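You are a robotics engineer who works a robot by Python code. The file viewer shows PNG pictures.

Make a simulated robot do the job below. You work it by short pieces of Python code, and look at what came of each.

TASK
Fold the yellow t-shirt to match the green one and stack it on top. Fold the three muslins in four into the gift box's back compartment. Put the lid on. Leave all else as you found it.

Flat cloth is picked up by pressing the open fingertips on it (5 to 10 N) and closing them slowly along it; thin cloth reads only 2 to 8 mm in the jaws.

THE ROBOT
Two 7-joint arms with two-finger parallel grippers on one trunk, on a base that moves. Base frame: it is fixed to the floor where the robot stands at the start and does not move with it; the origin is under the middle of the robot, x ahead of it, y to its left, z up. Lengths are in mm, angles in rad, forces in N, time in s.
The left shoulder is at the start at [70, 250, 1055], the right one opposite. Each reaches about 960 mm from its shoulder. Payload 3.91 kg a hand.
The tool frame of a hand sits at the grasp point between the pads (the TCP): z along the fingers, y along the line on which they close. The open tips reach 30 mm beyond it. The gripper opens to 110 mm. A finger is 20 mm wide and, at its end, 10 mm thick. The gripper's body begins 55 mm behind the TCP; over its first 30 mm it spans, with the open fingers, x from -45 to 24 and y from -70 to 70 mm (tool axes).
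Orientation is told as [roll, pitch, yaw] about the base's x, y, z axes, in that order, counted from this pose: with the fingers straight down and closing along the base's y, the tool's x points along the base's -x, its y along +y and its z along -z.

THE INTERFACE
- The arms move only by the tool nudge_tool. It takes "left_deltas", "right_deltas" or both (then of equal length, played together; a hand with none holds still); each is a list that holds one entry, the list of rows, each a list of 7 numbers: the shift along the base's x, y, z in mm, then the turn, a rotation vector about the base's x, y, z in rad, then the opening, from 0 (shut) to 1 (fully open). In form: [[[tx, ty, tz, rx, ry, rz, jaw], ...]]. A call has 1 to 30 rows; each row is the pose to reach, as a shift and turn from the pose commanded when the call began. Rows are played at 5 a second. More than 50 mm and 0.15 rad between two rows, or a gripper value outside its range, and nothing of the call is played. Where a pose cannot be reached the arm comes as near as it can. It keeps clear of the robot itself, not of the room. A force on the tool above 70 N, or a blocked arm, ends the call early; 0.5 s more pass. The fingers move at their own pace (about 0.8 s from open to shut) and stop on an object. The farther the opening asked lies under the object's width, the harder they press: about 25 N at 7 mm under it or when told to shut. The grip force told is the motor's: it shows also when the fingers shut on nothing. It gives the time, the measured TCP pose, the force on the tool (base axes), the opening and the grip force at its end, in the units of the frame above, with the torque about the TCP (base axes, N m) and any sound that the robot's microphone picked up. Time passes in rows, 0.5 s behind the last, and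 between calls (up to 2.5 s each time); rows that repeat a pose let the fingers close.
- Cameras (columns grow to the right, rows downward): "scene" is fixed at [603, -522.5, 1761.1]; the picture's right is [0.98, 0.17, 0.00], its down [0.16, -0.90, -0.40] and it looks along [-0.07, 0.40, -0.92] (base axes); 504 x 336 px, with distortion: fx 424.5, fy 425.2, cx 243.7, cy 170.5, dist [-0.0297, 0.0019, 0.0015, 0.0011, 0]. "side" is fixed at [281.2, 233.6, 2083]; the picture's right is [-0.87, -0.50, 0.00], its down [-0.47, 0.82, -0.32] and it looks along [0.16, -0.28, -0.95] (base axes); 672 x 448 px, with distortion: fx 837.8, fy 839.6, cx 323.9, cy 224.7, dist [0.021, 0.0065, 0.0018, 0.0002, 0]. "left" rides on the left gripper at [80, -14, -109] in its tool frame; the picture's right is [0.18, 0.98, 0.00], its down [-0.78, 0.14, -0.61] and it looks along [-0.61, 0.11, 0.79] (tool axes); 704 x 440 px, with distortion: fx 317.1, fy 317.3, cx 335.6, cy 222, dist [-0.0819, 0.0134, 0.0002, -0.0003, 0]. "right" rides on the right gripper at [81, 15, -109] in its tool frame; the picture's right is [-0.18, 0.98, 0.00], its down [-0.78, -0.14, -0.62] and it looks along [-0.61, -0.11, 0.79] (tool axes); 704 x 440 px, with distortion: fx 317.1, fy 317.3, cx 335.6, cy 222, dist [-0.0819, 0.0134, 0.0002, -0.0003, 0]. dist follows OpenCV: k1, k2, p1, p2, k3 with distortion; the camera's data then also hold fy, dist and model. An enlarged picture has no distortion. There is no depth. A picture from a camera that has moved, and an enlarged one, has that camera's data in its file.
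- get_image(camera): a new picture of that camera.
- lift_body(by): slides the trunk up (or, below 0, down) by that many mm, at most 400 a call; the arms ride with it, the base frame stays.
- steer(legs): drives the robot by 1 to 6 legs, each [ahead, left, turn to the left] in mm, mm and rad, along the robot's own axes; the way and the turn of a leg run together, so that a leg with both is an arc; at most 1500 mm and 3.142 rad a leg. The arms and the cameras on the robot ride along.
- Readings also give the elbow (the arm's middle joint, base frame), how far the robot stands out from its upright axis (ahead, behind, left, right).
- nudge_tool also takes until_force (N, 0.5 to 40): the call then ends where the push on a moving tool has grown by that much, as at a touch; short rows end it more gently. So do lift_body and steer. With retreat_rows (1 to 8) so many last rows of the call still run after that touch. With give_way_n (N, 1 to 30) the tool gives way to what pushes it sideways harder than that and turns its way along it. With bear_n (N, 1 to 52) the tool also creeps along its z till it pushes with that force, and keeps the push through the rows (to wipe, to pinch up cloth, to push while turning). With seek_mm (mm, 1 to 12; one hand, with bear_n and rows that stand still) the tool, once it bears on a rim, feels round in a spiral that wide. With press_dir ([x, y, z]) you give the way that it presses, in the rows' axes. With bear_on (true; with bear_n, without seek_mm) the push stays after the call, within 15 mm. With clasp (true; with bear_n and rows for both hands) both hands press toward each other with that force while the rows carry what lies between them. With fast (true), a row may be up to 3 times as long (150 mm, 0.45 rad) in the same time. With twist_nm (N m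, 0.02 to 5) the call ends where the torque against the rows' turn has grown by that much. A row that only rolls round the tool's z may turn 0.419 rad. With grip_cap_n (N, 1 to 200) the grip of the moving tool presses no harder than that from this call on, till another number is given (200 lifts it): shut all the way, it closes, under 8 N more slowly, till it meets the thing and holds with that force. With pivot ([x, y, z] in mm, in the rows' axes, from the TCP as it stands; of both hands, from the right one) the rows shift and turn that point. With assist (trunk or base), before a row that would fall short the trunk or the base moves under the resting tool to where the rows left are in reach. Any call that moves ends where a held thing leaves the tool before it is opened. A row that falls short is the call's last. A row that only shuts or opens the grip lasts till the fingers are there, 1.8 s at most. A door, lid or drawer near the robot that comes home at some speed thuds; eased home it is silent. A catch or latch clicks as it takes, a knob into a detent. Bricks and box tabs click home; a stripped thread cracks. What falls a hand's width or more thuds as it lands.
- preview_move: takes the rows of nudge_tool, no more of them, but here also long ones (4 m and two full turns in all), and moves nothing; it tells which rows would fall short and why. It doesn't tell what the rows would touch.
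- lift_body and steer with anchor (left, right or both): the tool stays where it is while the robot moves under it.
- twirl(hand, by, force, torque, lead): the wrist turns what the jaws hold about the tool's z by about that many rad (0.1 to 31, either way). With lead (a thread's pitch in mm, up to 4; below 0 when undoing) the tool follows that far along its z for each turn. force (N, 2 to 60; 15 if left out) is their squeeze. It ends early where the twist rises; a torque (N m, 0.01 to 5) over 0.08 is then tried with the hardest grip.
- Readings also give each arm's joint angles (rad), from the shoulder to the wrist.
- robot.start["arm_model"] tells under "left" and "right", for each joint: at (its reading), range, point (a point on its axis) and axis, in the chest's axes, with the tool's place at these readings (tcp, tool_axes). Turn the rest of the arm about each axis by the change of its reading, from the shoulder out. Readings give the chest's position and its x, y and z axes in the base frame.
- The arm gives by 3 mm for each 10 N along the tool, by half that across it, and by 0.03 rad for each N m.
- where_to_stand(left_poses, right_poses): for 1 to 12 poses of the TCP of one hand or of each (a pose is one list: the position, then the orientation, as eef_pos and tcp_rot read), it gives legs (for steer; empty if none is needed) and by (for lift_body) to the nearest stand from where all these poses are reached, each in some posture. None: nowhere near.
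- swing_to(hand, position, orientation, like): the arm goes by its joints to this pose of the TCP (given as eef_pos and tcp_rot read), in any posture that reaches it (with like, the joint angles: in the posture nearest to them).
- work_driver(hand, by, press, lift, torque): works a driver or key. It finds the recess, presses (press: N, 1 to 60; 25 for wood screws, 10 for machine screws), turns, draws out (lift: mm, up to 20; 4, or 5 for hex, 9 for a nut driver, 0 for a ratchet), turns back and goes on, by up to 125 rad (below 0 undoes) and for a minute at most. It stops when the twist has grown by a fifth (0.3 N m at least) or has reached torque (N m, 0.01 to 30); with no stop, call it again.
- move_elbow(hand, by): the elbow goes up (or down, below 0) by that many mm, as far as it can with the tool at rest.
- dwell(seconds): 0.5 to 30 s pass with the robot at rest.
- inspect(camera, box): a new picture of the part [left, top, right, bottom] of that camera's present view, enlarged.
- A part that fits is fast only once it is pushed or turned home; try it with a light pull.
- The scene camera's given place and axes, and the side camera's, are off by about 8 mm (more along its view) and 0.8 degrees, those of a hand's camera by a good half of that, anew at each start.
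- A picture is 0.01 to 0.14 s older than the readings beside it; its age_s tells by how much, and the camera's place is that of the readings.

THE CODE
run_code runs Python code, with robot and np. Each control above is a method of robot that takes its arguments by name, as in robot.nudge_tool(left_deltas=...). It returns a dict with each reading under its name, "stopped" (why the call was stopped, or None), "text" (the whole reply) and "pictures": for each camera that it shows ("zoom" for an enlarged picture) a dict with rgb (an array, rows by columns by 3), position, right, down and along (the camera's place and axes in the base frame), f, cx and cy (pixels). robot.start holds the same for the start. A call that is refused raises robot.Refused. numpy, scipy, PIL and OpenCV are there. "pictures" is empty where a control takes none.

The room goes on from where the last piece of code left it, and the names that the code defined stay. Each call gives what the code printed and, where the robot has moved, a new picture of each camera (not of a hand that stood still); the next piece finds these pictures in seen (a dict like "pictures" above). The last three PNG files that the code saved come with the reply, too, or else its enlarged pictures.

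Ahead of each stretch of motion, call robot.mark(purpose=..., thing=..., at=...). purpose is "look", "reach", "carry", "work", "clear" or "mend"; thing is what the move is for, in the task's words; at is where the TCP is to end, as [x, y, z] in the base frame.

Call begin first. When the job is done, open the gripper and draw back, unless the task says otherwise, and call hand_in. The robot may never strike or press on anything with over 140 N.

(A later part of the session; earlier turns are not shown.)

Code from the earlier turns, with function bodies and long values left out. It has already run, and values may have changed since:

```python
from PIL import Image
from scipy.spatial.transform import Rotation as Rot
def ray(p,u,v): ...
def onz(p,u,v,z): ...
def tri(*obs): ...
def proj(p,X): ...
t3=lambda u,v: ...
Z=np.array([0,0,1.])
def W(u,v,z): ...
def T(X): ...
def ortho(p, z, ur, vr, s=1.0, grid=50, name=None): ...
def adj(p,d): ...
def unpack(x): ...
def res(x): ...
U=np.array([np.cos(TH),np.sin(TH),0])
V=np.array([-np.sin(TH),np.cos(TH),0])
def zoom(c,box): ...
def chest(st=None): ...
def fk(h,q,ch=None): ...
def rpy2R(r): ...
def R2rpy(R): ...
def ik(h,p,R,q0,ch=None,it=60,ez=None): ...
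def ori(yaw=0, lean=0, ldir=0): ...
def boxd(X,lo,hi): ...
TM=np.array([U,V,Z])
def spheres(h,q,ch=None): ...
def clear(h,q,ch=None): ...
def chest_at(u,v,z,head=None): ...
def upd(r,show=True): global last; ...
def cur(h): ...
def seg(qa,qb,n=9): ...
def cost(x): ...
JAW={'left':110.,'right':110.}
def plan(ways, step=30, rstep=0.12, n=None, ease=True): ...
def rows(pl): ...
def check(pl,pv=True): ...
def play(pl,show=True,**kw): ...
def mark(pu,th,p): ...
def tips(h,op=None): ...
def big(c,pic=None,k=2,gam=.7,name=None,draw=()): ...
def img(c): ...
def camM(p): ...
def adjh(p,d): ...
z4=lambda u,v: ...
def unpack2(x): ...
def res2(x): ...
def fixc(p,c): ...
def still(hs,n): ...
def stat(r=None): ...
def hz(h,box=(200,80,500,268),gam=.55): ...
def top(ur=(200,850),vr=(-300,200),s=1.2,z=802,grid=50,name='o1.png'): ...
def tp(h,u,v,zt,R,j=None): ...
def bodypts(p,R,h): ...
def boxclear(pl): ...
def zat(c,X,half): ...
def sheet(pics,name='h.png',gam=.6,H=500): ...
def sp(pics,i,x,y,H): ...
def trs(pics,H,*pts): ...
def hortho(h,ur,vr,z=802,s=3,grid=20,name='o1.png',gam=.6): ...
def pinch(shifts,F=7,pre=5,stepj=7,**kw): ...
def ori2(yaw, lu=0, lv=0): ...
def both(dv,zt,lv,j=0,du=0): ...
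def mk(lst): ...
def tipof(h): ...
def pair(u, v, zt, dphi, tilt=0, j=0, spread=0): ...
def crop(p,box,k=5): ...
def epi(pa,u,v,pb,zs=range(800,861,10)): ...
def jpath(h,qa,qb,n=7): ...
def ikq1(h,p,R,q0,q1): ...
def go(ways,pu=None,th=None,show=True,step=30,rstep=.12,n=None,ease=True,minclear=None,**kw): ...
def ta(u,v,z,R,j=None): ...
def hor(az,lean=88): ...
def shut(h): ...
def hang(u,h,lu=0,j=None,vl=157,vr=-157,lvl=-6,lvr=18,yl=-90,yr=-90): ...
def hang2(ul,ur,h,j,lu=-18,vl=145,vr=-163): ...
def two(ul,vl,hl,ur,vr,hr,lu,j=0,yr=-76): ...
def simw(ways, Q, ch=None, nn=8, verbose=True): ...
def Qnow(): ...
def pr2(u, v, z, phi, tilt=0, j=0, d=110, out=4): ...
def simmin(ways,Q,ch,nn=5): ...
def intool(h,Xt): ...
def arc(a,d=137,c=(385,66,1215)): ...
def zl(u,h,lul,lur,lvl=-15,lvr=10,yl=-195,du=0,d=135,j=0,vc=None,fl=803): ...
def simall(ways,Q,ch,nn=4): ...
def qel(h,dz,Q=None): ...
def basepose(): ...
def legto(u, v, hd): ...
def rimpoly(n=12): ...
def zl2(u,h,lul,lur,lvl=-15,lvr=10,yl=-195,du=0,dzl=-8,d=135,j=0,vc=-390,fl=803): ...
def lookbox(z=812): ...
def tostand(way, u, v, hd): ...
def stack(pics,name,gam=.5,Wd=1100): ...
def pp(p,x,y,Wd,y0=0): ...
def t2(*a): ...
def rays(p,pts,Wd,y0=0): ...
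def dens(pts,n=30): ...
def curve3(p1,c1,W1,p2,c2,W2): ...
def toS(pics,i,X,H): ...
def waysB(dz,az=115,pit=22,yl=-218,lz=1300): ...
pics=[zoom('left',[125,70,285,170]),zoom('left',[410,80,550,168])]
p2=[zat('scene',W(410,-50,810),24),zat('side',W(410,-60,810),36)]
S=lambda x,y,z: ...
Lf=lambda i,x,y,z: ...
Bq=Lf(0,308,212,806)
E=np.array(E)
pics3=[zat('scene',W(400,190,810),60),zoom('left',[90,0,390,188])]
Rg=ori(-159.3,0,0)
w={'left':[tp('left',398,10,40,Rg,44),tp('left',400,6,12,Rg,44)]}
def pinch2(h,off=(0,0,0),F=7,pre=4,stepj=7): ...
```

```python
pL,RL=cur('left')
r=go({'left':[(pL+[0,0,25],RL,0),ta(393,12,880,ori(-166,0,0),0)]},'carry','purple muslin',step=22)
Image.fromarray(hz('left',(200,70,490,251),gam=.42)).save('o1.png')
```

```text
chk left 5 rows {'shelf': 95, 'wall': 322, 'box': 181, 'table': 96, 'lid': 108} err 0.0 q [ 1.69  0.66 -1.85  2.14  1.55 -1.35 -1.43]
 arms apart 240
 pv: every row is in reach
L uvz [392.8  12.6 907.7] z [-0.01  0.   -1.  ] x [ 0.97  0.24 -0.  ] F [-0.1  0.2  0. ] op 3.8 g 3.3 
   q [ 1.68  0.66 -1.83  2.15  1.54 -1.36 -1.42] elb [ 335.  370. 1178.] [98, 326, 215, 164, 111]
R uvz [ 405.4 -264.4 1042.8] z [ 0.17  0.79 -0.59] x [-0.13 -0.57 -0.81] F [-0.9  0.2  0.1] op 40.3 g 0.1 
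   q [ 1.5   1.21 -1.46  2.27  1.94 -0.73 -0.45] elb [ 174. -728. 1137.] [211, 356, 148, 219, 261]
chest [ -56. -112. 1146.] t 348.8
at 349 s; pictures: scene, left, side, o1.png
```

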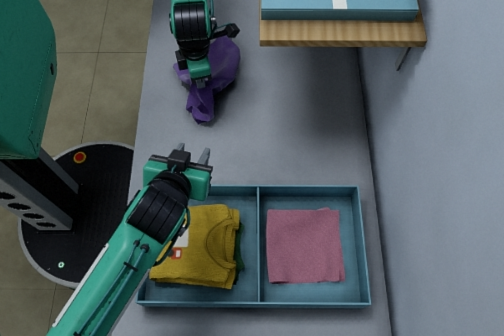

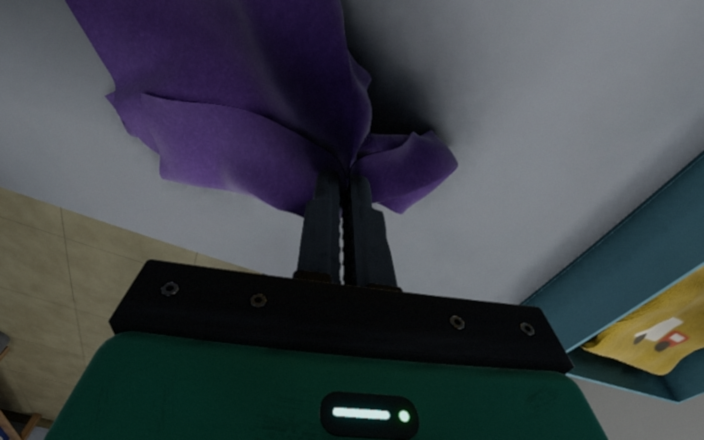

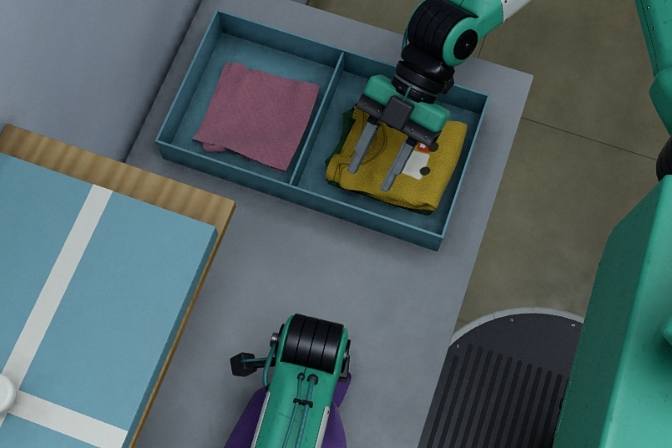

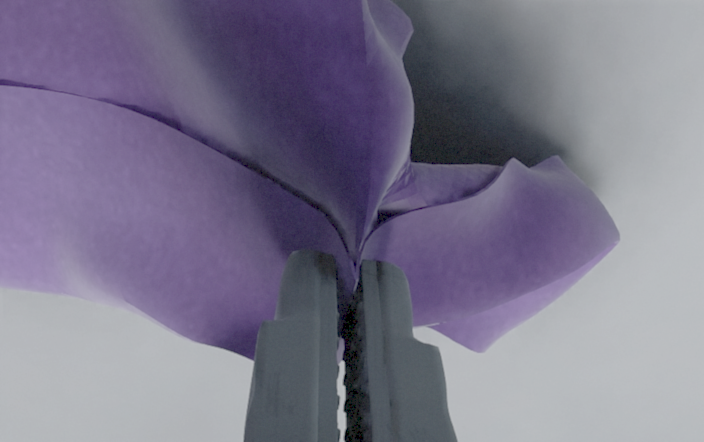

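```python
w={'left':[ta(388,22,960,ori(-188,3,180),0),ta(385,32,1090,ori(-212,8,-90),0),ta(385,35,1210,ori(-232,15,-90),0)],
   'right':[ta(406,-215,1035,ori(80,56,80),40),ta(400,-180,1060,ori(83,61,83),42),ta(395,-150,1085,ori(86,66,86),44)]}
r=go(w,'carry','purple muslin',step=34)
pics=[zoom('scene',[135,0,255,80]),zoom('right',[230,60,470,210]),zoom('left',[220,20,470,176])];sheet(pics,H=400,gam=.45,name='o1.png')
```

```text
chk left 12 rows {'shelf': 28, 'wall': 313, 'box': 221, 'table': 172, 'lid': 33} err 0.0 q [ 2.02  0.8  -1.34  1.94  2.17 -1.69 -2.75]
 chk right 12 rows {'shelf': 136, 'wall': 352, 'box': 145, 'table': 216, 'lid': 180} err 0.0 q [ 1.48  1.01 -1.38  2.24  2.05 -0.6  -0.49]
 arms apart 210
 pv: every row is in reach
L uvz [ 384.7   43.2 1238.7] z [ 0.   -0.26 -0.97] x [ 0.62 -0.76  0.2 ] F [ 0.6  0.4 -0.7] op 2.7 g 25.2 
   q [ 2.04  0.8  -1.34  1.95  2.18 -1.7  -2.75] elb [ 267.  414. 1278.] [143, 351, 479, 331, 120]
R uvz [ 393.  -176.9 1097.5] z [ 0.07  0.91 -0.41] x [-0.04 -0.41 -0.91] F [-1.4  0.2  0.3] op 43.3 g 0.1 
   q [ 1.48  1.02 -1.36  2.26  2.03 -0.6  -0.45] elb [ 238. -690. 1128.] [138, 362, 173, 244, 181]
chest [ -55. -112. 1144.] t 352.4
at 353 s; pictures: scene, right, left, side, o1.png
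```

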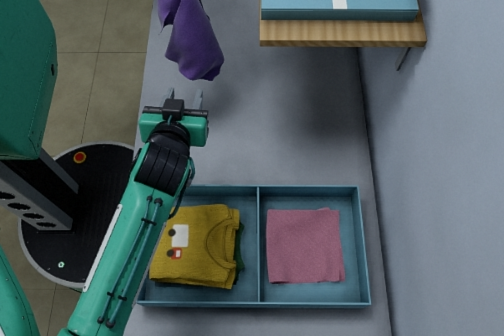

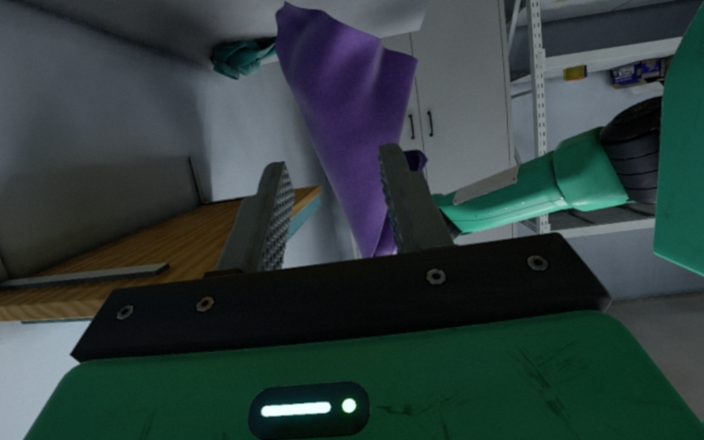

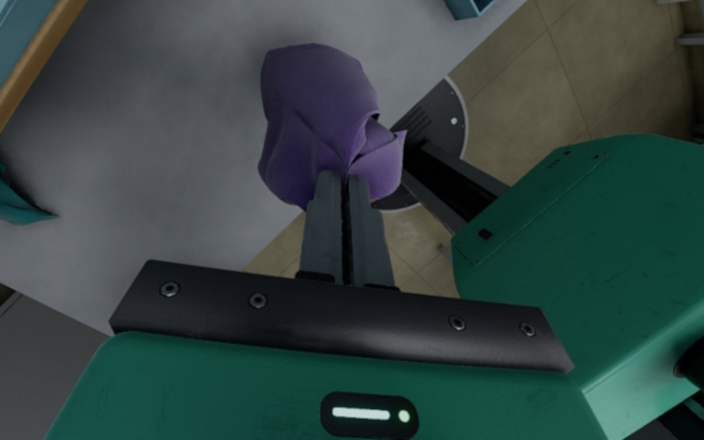

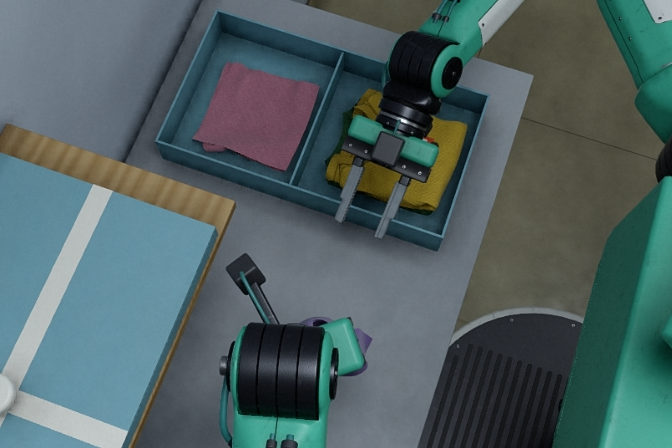

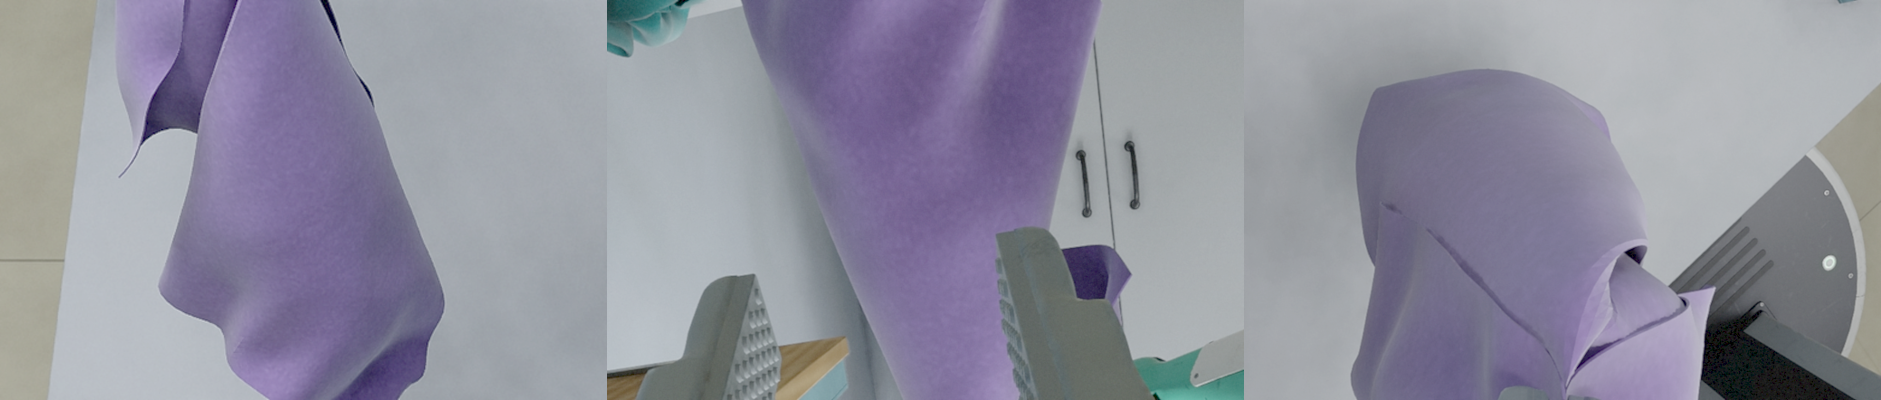

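```python
Rr=img('right');Ll=img('left');Sc=img('scene')
print('hem -u',t2(sp(pics,0,160,290,400),(Rr,417,58)))
print('hem +u',t2(sp(pics,0,443,300,400),(Rr,277,20)))
print('B',trs(pics,400,(373,105),(1385,203)))
print('A',trs(pics,400,(119,177),(1131,273),(1715,287)))
p2=[zoom('left',[290,110,420,191]),zoom('scene',[150,30,250,97])];sheet(p2,H=500,gam=.45,name='o1.png')
# silhouettes of the bulk seen by the right camera, cut at v=-10
for px in[(300,105),(400,125),(322,170),(388,170),(345,230)]:
    o,d=ray(Rr,*px);t=(0-T(o)[1])/(TM@d)[1];print(px,T(o+d*t).round())
for z in(1100,1050,1000): print(z,T(onz(Ll,310,43,z)).round(),T(onz(Ll,360,62,z)).round())
```

```text
hem -u (array([ 333.8,  -16.4, 1015.7]), [0.7, 0.7])
hem +u (array([455.2,  35.4, 942.7]), [0.7, 0.7])
B (array([ 429.1,   34.3, 1074.3]), [2.2, 2.2])
A (array([ 333. ,  -28.6, 1100.7]), [0.9, 1.2, 1.7])
(300, 105) [ 440.    0. 1033.]
(400, 125) [ 353.   -0. 1066.]
(322, 170) [ 430.    0. 1095.]
(388, 170) [ 369.   -0. 1104.]
(345, 230) [ 418.   -0. 1157.]
1100 [ 436.  -14. 1100.] [ 401.  -33. 1100.]
1050 [ 433.  -20. 1050.] [ 391.  -42. 1050.]
1000 [ 430.  -25. 1000.] [ 382.  -52. 1000.]
at 355 s; pictures: o1.png
```

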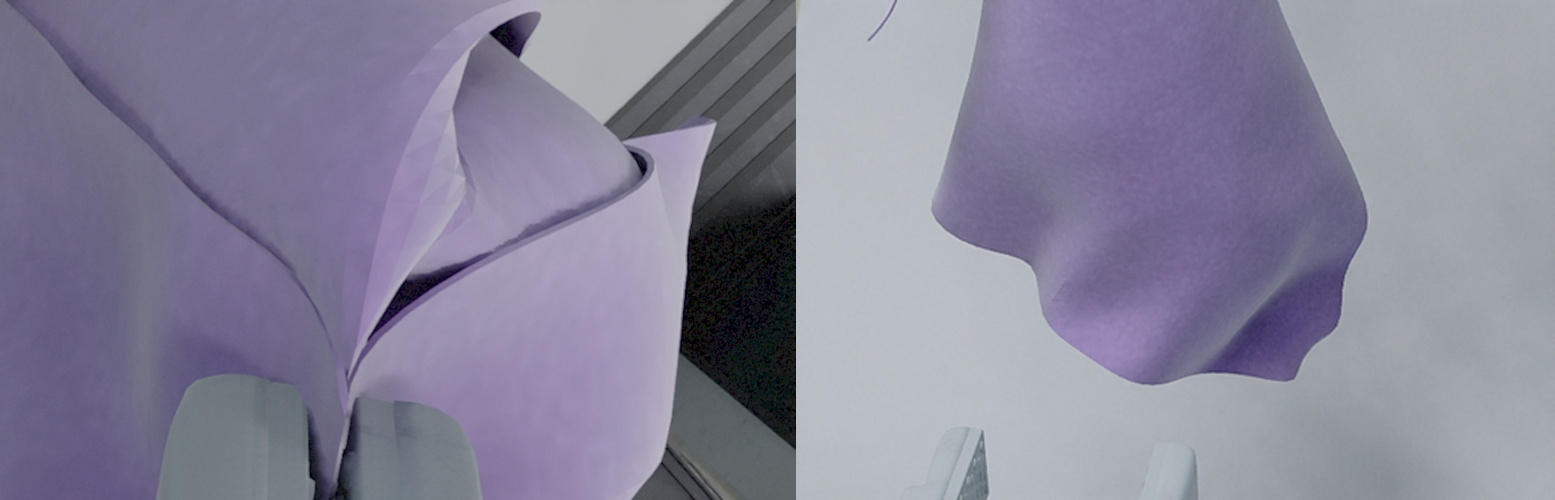

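```python
Rg=ori(90,70,90)
w={'right':[ta(400,-60,1112,Rg,76),ta(400,4,1100,Rg,76)]}
pl=plan(w,step=32);t=check(pl)
if 'every' in t:
    p=w['right'][-1][0];pl['right']+=[(p,Rg,55),(p,Rg,30),(p,Rg,0),(p,Rg,0)]
    mark('mend','purple muslin',p);play(pl)
    pics=[zoom('scene',[135,0,255,80]),zoom('right',[230,60,470,210]),zoom('left',[220,20,470,176])];sheet(pics,H=400,gam=.45,name='o1.png')
```

```text
chk right 6 rows {'shelf': 56, 'wall': 348, 'box': 176, 'table': 244, 'lid': 63} err 0.0 q [ 1.59  0.6  -1.51  2.09  1.79 -0.41 -0.18]
 arms apart 156
 pv: every row is in reach
L uvz [ 384.8   44.  1238.5] z [ 0.   -0.26 -0.97] x [ 0.62 -0.76  0.2 ] F [ 0.6  0.5 -0.6] op 2.7 g 24.4 
   q [ 2.03  0.81 -1.34  1.95  2.18 -1.7  -2.75] elb [ 267.  414. 1279.] [142, 351, 479, 331, 119]
R uvz [ 400.4  -23.9 1110.4] z [-0.01  0.94 -0.35] x [ 0.01 -0.35 -0.94] F [-1.2  0.6 -0.1] op 3.0 g 25.2 
   q [ 1.6   0.6  -1.51  2.1   1.79 -0.41 -0.18] elb [ 353. -570. 1157.] [59, 350, 195, 247, 66]
chest [ -55. -111. 1144.] t 364.0
at 364 s; pictures: scene, right, side, o1.png
```

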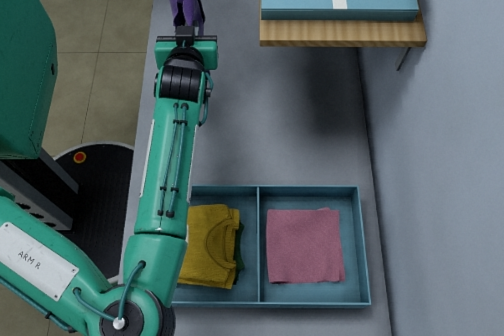

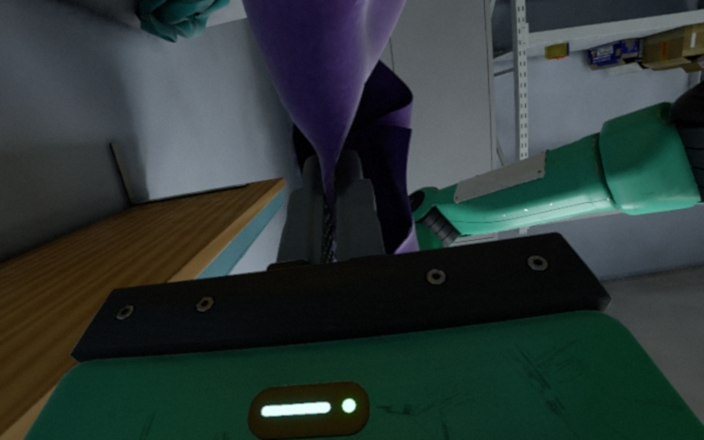

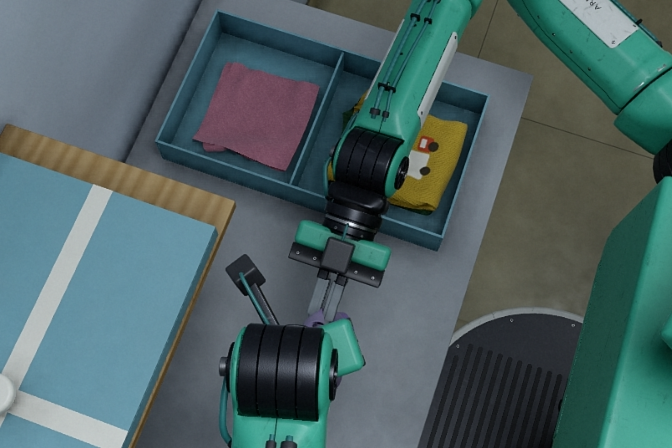

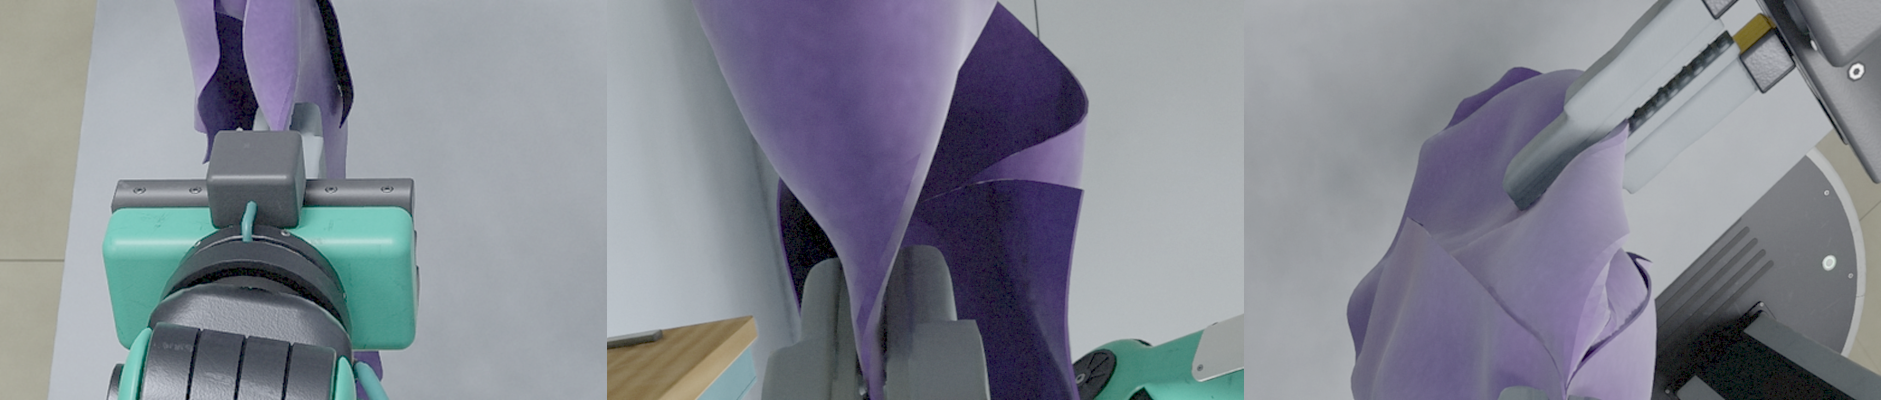

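```python
pR,RR=cur('right');dv=(2*U-14*V-32*Z)
mark('mend','purple muslin',pR+dv)
r=play({'right':[(pR+dv*a,RR,0) for a in(.2,.4,.6,.8,1)]},until_force=6)
p2=[zoom('left',[290,110,420,191]),zoom('right',[230,60,470,210])];sheet(p2,H=500,gam=.45,name='o1.png')
```

```text
STOPPED stopped in row 4 (right hand): the force on the tool changed by as much as was asked; the commanded pose now lies on the row's line, as far along as the tool got
  > stopped in row 4 (right hand): the force on the tool changed by as much as was asked; the commanded pose now lies on the row's line, as far along as the tool got
L uvz [ 385.3   43.6 1235.8] z [ 0.   -0.26 -0.97] x [ 0.62 -0.76  0.2 ] F [ 0.8 -1.2 -3.8] op 2.7 g 24.8 
   q [ 2.03  0.81 -1.34  1.96  2.17 -1.69 -2.75] elb [ 267.  415. 1279.] [139, 350, 481, 333, 117]
R uvz [ 401.2  -30.8 1094.3] z [-0.01  0.94 -0.34] x [ 0.01 -0.34 -0.94] F [-1.1  1.7  3.4] op 3.0 g 24.7 
   q [ 1.55  0.62 -1.51  2.11  1.78 -0.41 -0.22] elb [ 349. -577. 1141.] [58, 349, 177, 230, 71]
chest [ -55. -111. 1147.] t 366.0
at 366 s; pictures: scene, right, side, o1.png
```

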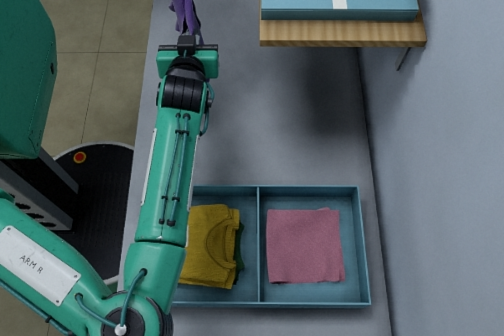

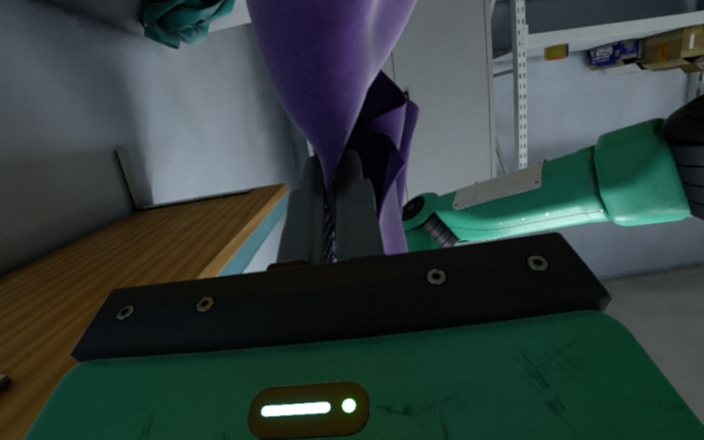

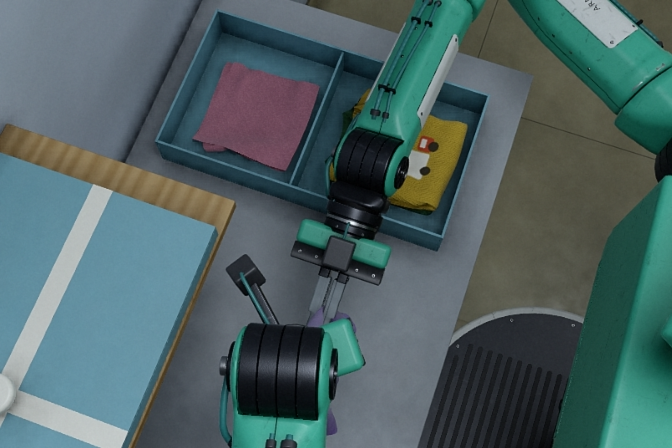

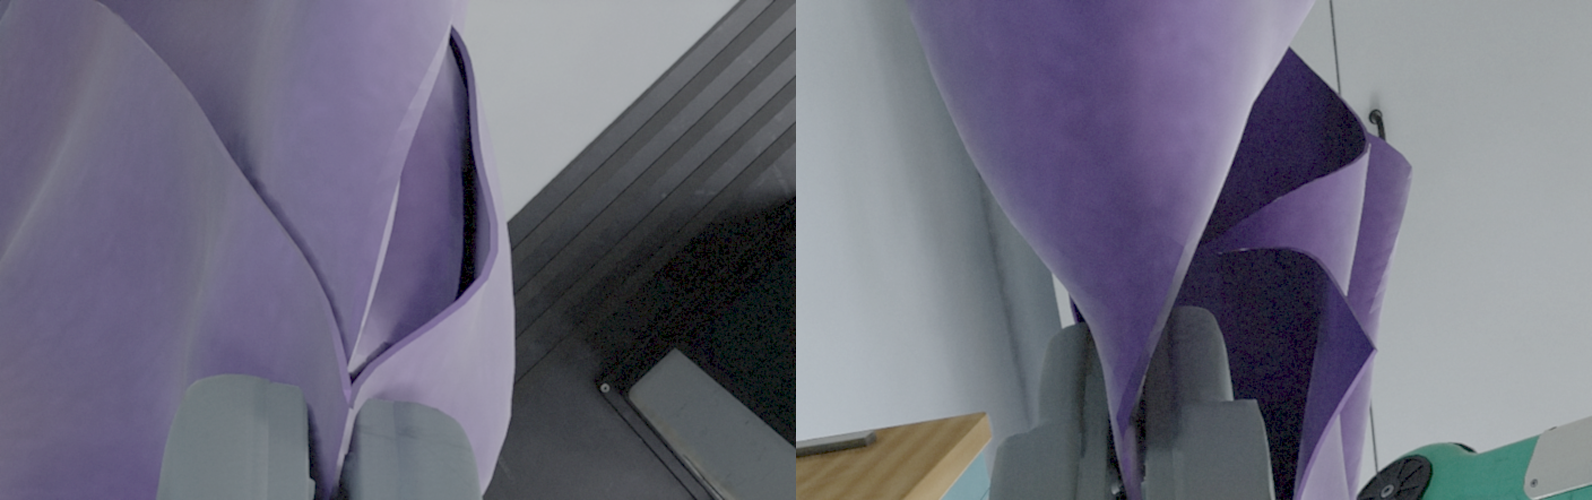

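```python
pL,RL=cur('left')
r=play({'left':[(pL,RL,0)]*2},grip_cap_n=2.5)
pR,RR=cur('right');dv=(1*U-9*V-20*Z)
mark('mend','purple muslin',pR+dv)
r=play({'right':[(pR+dv*a,RR,0) for a in(.25,.5,.75,1)]},until_force=4)
p2=[zoom('left',[290,110,420,191]),zoom('right',[230,60,470,210])];sheet(p2,H=500,gam=.45,name='o1.png')
```

```text
L uvz [ 384.2   42.6 1236.7] z [-0.   -0.26 -0.97] x [ 0.62 -0.76  0.2 ] F [ 0.6 -0.1 -0.4] op 2.7 g 2.9 
   q [ 2.03  0.81 -1.34  1.96  2.18 -1.69 -2.74] elb [ 268.  414. 1280.] [141, 351, 481, 334, 119]
R uvz [ 401.2  -31.1 1093.5] z [-0.01  0.94 -0.34] x [ 0.01 -0.34 -0.94] F [-1.3  0.5 -0.1] op 3.0 g 24.7 
   q [ 1.55  0.62 -1.51  2.11  1.78 -0.41 -0.22] elb [ 349. -577. 1141.] [58, 349, 177, 229, 72]
chest [ -55. -111. 1147.] t 368.1
L uvz [ 384.2   42.3 1236.7] z [ 0.   -0.26 -0.97] x [ 0.62 -0.76  0.2 ] F [ 0.9 -0.1 -1.1] op 2.7 g 1.9 
   q [ 2.03  0.81 -1.34  1.96  2.18 -1.69 -2.74] elb [ 268.  414. 1280.] [141, 351, 481, 334, 119]
R uvz [ 401.6  -41.1 1073.5] z [-0.01  0.94 -0.34] x [ 0.01 -0.34 -0.94] F [-1.7  1.   0.8] op 3.0 g 24.9 
   q [ 1.5   0.65 -1.51  2.12  1.78 -0.41 -0.27] elb [ 342. -586. 1125.] [62, 349, 154, 210, 84]
chest [ -55. -111. 1147.] t 370.1
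at 370 s; pictures: scene, right, side, o1.png
```

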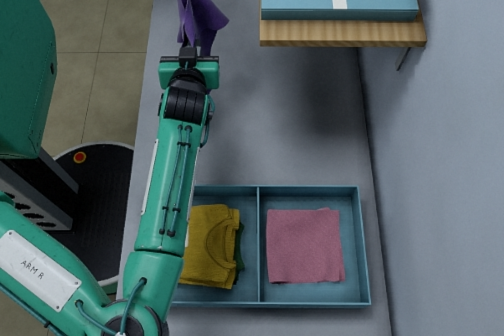

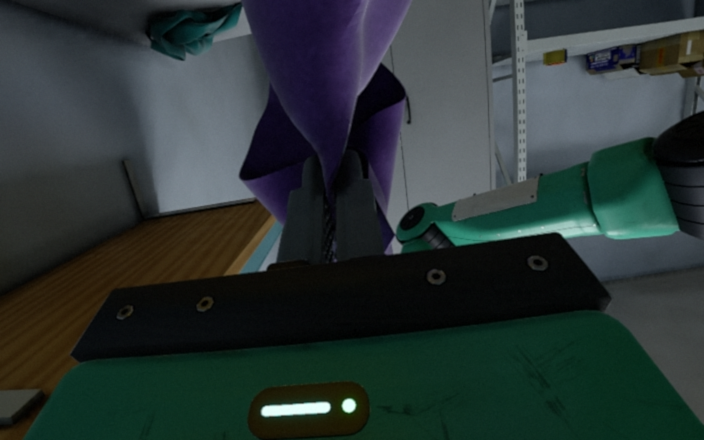

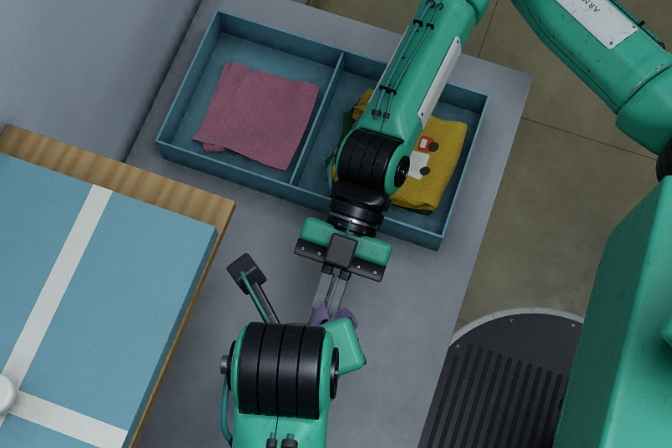

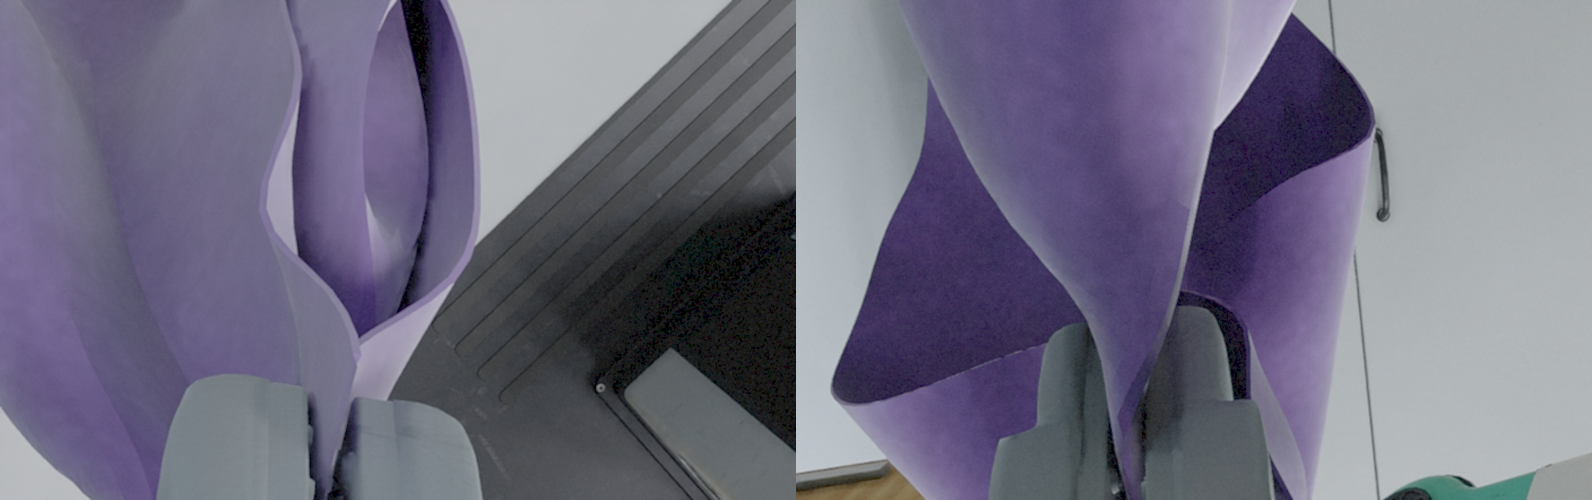

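```python
pL,RL=cur('left');pR,RR=cur('right');zz=RR[:,2]
pl={'left':[(pL,RL,0)]*8,'right':[(pR+Z*4,RR,0),(pR+Z*6,RR,20),(pR+Z*6,RR,40),(pR+Z*8-zz*8,RR,46),(pR+Z*8-zz*30,RR,46),(pR+Z*6-zz*60,RR,46),(pR+Z*2-zz*85,RR,46),(pR-zz*95,RR,46)]}
mark('clear','purple muslin',pl['right'][-1][0]);r=play(pl,grip_cap_n=200)
pics=[zoom('scene',[135,0,255,80]),zoom('right',[230,60,470,210]),zoom('left',[220,20,470,176])];sheet(pics,H=400,gam=.45,name='o1.png')
```

```text
L uvz [ 384.6   42.2 1237. ] z [-0.   -0.26 -0.97] x [ 0.62 -0.76  0.2 ] F [ 0.8 -0.2 -0.4] op 2.3 g 24.7 
   q [ 2.03  0.8  -1.34  1.95  2.18 -1.69 -2.74] elb [ 268.  414. 1279.] [141, 350, 480, 333, 118]
R uvz [ 402.5 -130.5 1105.8] z [-0.01  0.94 -0.34] x [ 0.   -0.34 -0.94] F [-1.   0.5  0.1] op 46.0 g 0.1 
   q [ 1.43  0.87 -1.32  2.18  2.07 -0.58 -0.52] elb [ 282. -655. 1112.] [92, 348, 171, 242, 132]
chest [ -55. -111. 1146.] t 372.7
at 373 s; pictures: scene, right, side, o1.png
```

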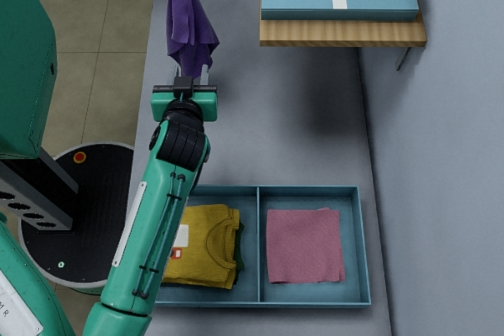

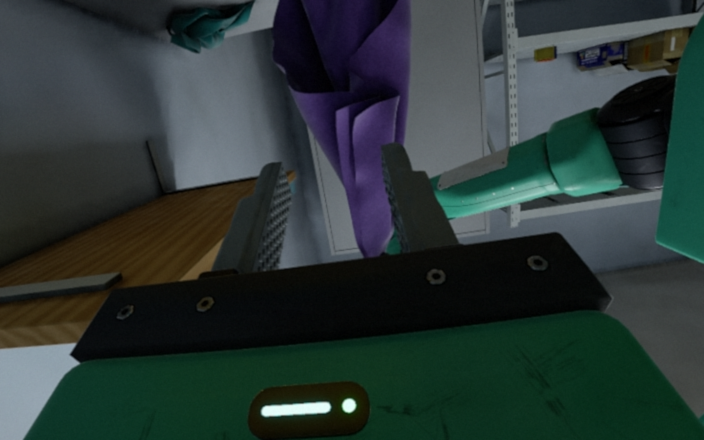

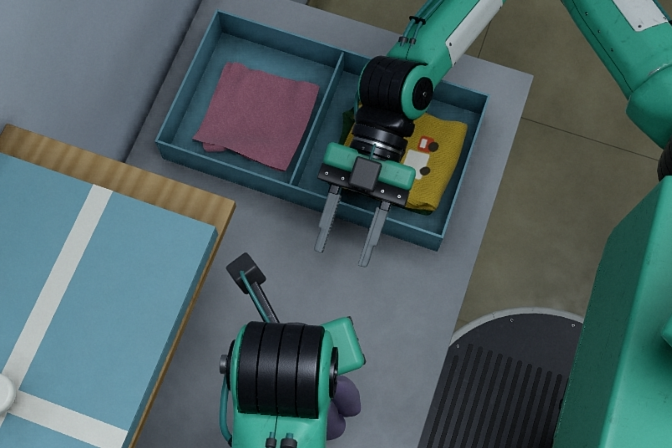

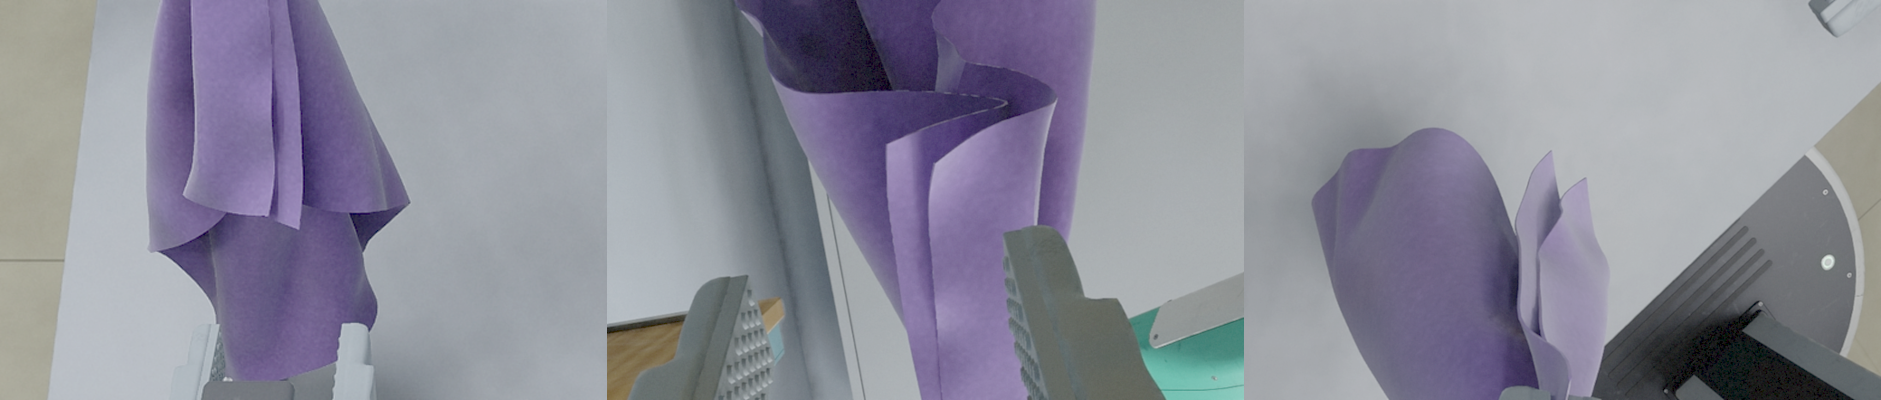

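```python
c1=trs(pics,400,(300,229),(887,145),(1551,150));c2=trs(pics,400,(268,217),(935,163),(1586,177));print(c1,c2)
print('outer bend',trs(pics,400,(184,195),(1056,100)),'outer mid',trs(pics,400,(225,213),(1000,120)))
tl=T(tipof('left'));print(tl,np.linalg.norm(c1[0]-tl),np.linalg.norm(c2[0]-tl))
print('edge1',trs(pics,400,(300,100),(895,270)),'edge2',trs(pics,400,(272,100),(933,280)))
print('lobe',trs(pics,400,(410,202),(775,72),(1435,128)))
p2=[zoom('left',[300,60,420,190])];print(p2[0]['rgb'].shape);sheet(p2,H=700,gam=.45,name='o1.png')
```

```text
(array([ 400.2,  -22.3, 1066.1]), [2.9, 1.3, 2.6]) (array([ 387.6,  -23.9, 1073.8]), [2.5, 0.9, 3.2])
outer bend (array([ 352. ,   -4.4, 1063. ]), [0.1, 0.1]) outer mid (array([ 369.9,  -16.4, 1065.9]), [0.6, 0.6])
[ 384.59   34.49 1208.01] 153.64829568909505 146.39421355658806
edge1 (array([ 405.1,    8.9, 1104. ]), [0.2, 0.2]) edge2 (array([ 394.1,    4.8, 1108.4]), [0.2, 0.2])
lobe (array([ 435.2,    5.9, 1042.6]), [11.1, 4.7, 7.1])
(442, 704, 3)
at 375 s; pictures: o1.png
```

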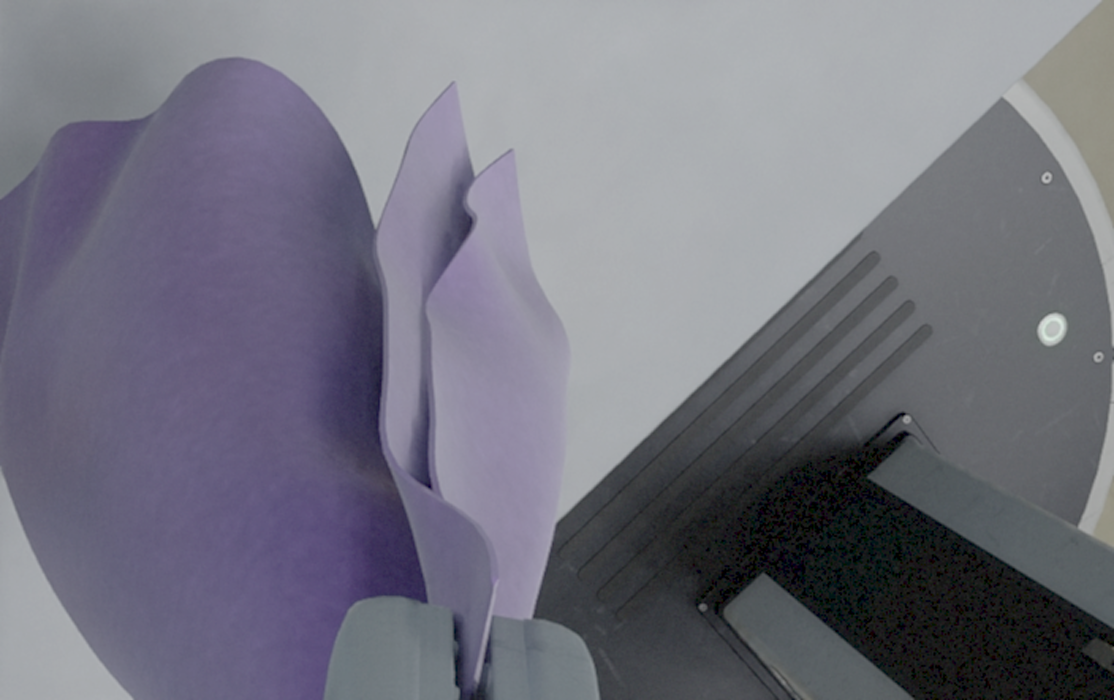

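```python
def gatherR(az,lean,n,roll):
    R0=ori(az,lean,az);best=None
    for s in(1,-1):
        R=R0@Rot.from_euler('z',s*roll,degrees=True).as_matrix();sc=abs((TM@R[:,1])@n)
        if best is None or sc>best[0]: best=(sc,R)
    return best[1]
Rg=gatherR(112,82,np.array([.518,.592,-.602]),30)
cm=W(*((c1[0]+c2[0])/2));tcp=cm-Rg@[3,0,7]
for X in(c1[0],c2[0]): print((Rg.T@(W(*X)-tcp)).round(1))
w={'right':[(tcp-Rg[:,2]*55,Rg,38),(tcp-Rg[:,2]*12,Rg,36)]}
pl=plan(w,step=26);t=check(pl)
```

```text
[ 3.4 -7.3  5.9]
[2.6 7.3 8.1]
 chk right 8 rows {'shelf': 52, 'wall': 282, 'box': 100, 'table': 165, 'lid': 91} err 0.0 q [ 1.23  0.56 -1.27  1.88  2.48 -0.76 -0.61]
 arms apart 198
 pv: every row is in reach
at 377 s; pictures: scene, side
```

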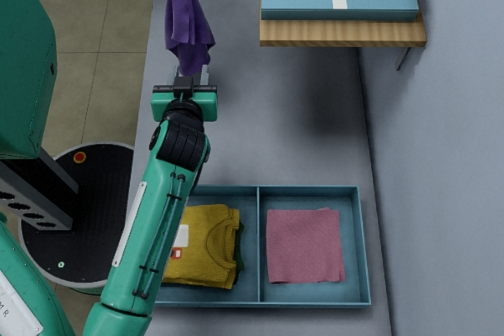

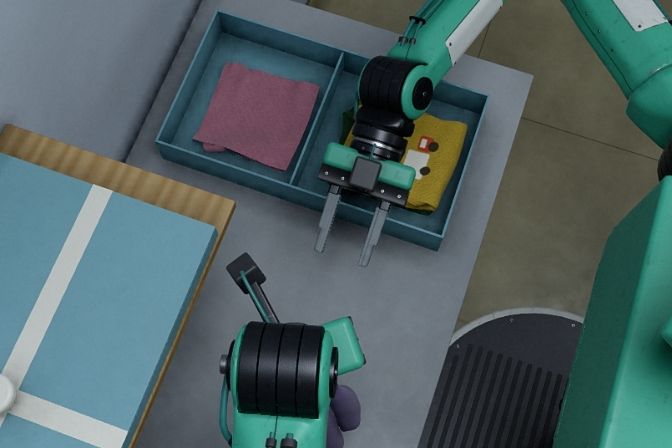

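```python
w={'right':[(tcp-Rg[:,2]*60,Rg,40),(tcp-Rg[:,2]*36,Rg,40)]}
r=go(w,'reach','purple muslin',step=26)
pics=[zoom('scene',[150,0,240,60]),zoom('right',[240,70,440,195]),zoom('left',[270,30,440,136])];sheet(pics,H=400,gam=.45,name='o1.png')
```

```text
chk right 7 rows {'shelf': 53, 'wall': 282, 'box': 105, 'table': 167, 'lid': 92} err 0.0 q [ 1.23  0.6  -1.25  1.88  2.51 -0.81 -0.63]
 arms apart 211
 pv: every row is in reach
L uvz [ 384.4   42.6 1237.1] z [-0.   -0.26 -0.97] x [ 0.62 -0.76  0.2 ] F [ 0.8 -0.1 -0.6] op 2.3 g 24.9 
   q [ 2.03  0.8  -1.34  1.95  2.18 -1.69 -2.74] elb [ 268.  414. 1279.] [142, 351, 480, 332, 119]
R uvz [ 411.   -60.6 1079. ] z [-0.37  0.92 -0.14] x [-0.42 -0.3  -0.86] F [-1.5  0.7  0.3] op 39.9 g 0.0 
   q [ 1.2   0.59 -1.2   1.89  2.46 -0.82 -0.58] elb [ 334. -568. 1026.] [58, 292, 94, 156, 90]
chest [ -55. -111. 1144.] t 378.3
at 378 s; pictures: scene, right, side, o1.png
```

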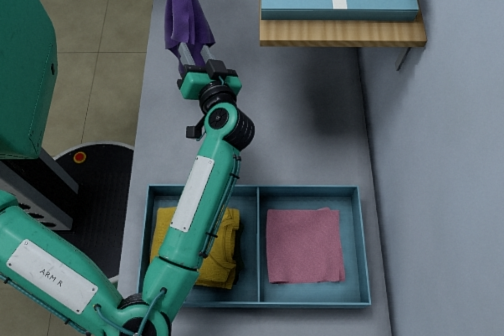

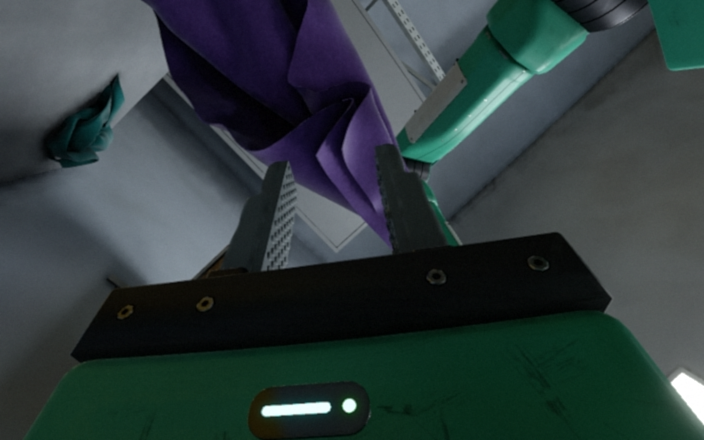

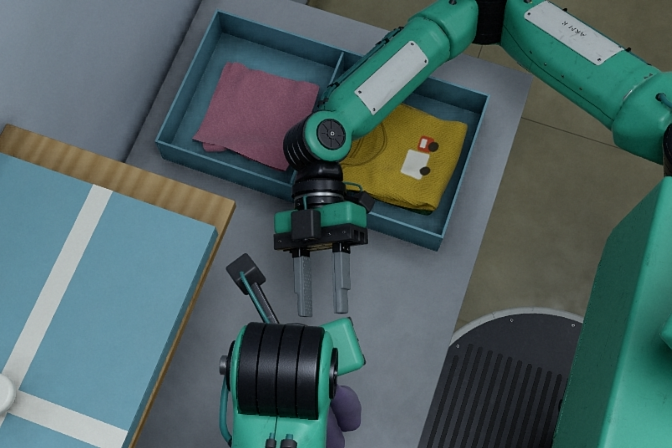

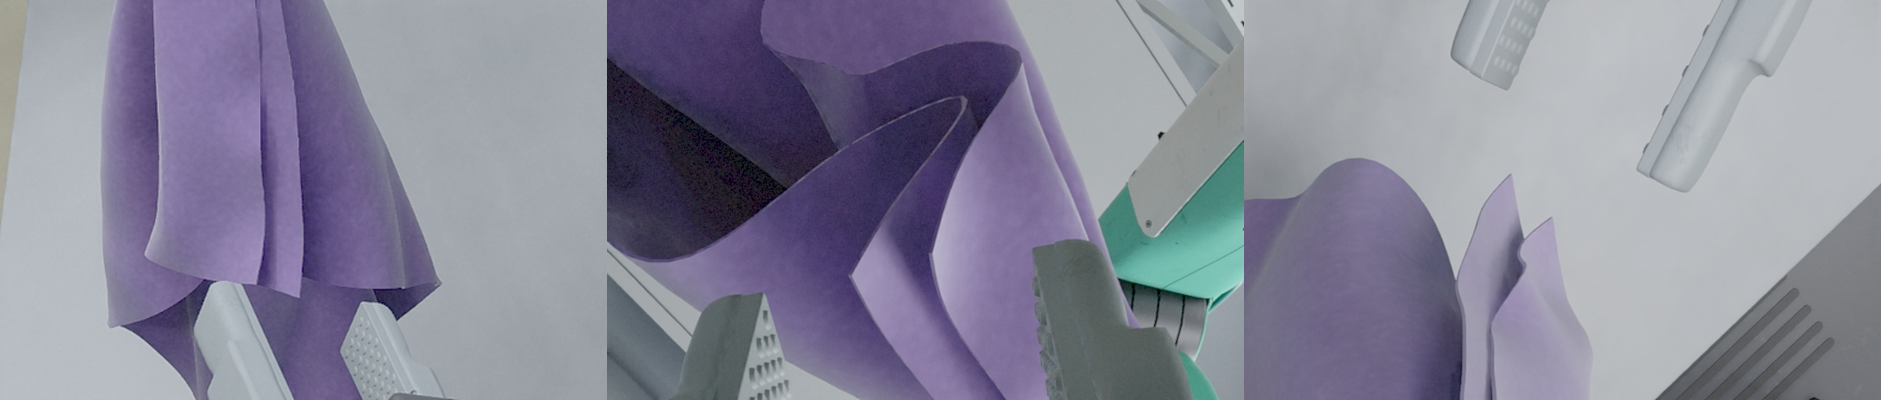

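```python
for pts in(((299,297),(849,277),(1511,174)),((257,286),(930,256),(1552,217)),((145,256),(1021,52))):
    X,e=trs(pics,400,*pts);print(X,e,intool('right',X))
    if len(pts)==3:
        X,e=trs(pics,400,*pts[1:]);print('  hands only',X,e,intool('right',X))
        X,e=trs(pics,400,*pts[:2]);print('  scene+right',X,e,intool('right',X))
# the fingertips as the left camera sees them, for reference
p,R=cur('right')
for y in(-20,20):
    for x in(-10,10): print(x,y,toS(pics,2,p+R@[x,y,30],400),toS(pics,0,p+R@[x,y,30],400))
```

```text
[ 400.4  -21.3 1065.5] [1.9, 0.8, 2.7] [ 4.4 -8.  41.9]
  hands only [ 399.5  -21.  1065.8] [1.7, 1.7] [ 4.4 -7.2 42.5]
  scene+right [ 401.8  -21.6 1065.3] [0.5, 0.5] [ 4.  -9.2 41.1]
[ 388.   -21.7 1071.8] [2.0, 1.1, 3.0] [ 4.3  5.5 45.2]
  hands only [ 387.1  -21.1 1072.5] [1.9, 1.9] [ 3.9  6.5 46. ]
  scene+right [ 389.5  -22.6 1071.6] [0.4, 0.4] [ 4.1  4.4 43.9]
[ 351.4   -1.1 1060.4] [0.0, 0.0] [23.3 24.9 79.2]
-10 -20 [1463.   81.] [355. 288.]
10 -20 [1492.   93.] [333. 339.]
-10 20 [1613.  170.] [238. 270.]
10 20 [1633.  176.] [217. 324.]
at 378 s; pictures: none, as the robot has not moved
```

```python
p,R=cur('right');tc=p+R@[0,3,36]
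pl={'right':[(p+R@[0,0,10],R,38),(p+R@[0,1,24],R,36),(tc,R,34),(tc,R,26),(tc,R,16),(tc,R,0),(tc,R,0)]}
mark('reach','purple muslin',tc);r=play(pl)
pics=[zoom('scene',[150,0,240,60]),zoom('right',[240,70,440,195]),zoom('left',[270,30,440,136])];sheet(pics,H=400,gam=.45,name='o1.png')
print(np.linalg.norm(tipof('left')-tipof('right')),T(tipof('right')))
```

```text
L uvz [ 384.5   42.6 1236.9] z [-0.   -0.26 -0.97] x [ 0.62 -0.76  0.2 ] F [ 0.9 -0.  -0.9] op 2.3 g 25.0 
   q [ 2.03  0.8  -1.34  1.95  2.18 -1.69 -2.74] elb [ 268.  414. 1278.] [142, 351, 480, 331, 119]
R uvz [ 395.5  -28.7 1075.6] z [-0.37  0.92 -0.14] x [-0.42 -0.3  -0.86] F [-1.   0.6  0.4] op 2.3 g 24.7 
   q [ 1.21  0.53 -1.24  1.91  2.4  -0.75 -0.53] elb [ 346. -547. 1024.] [68, 308, 87, 154, 92]
chest [ -55. -111. 1144.] t 381.0
141.19528974755988 [ 384.49   -1.13 1071.39]
at 381 s; pictures: scene, right, side, o1.png
```

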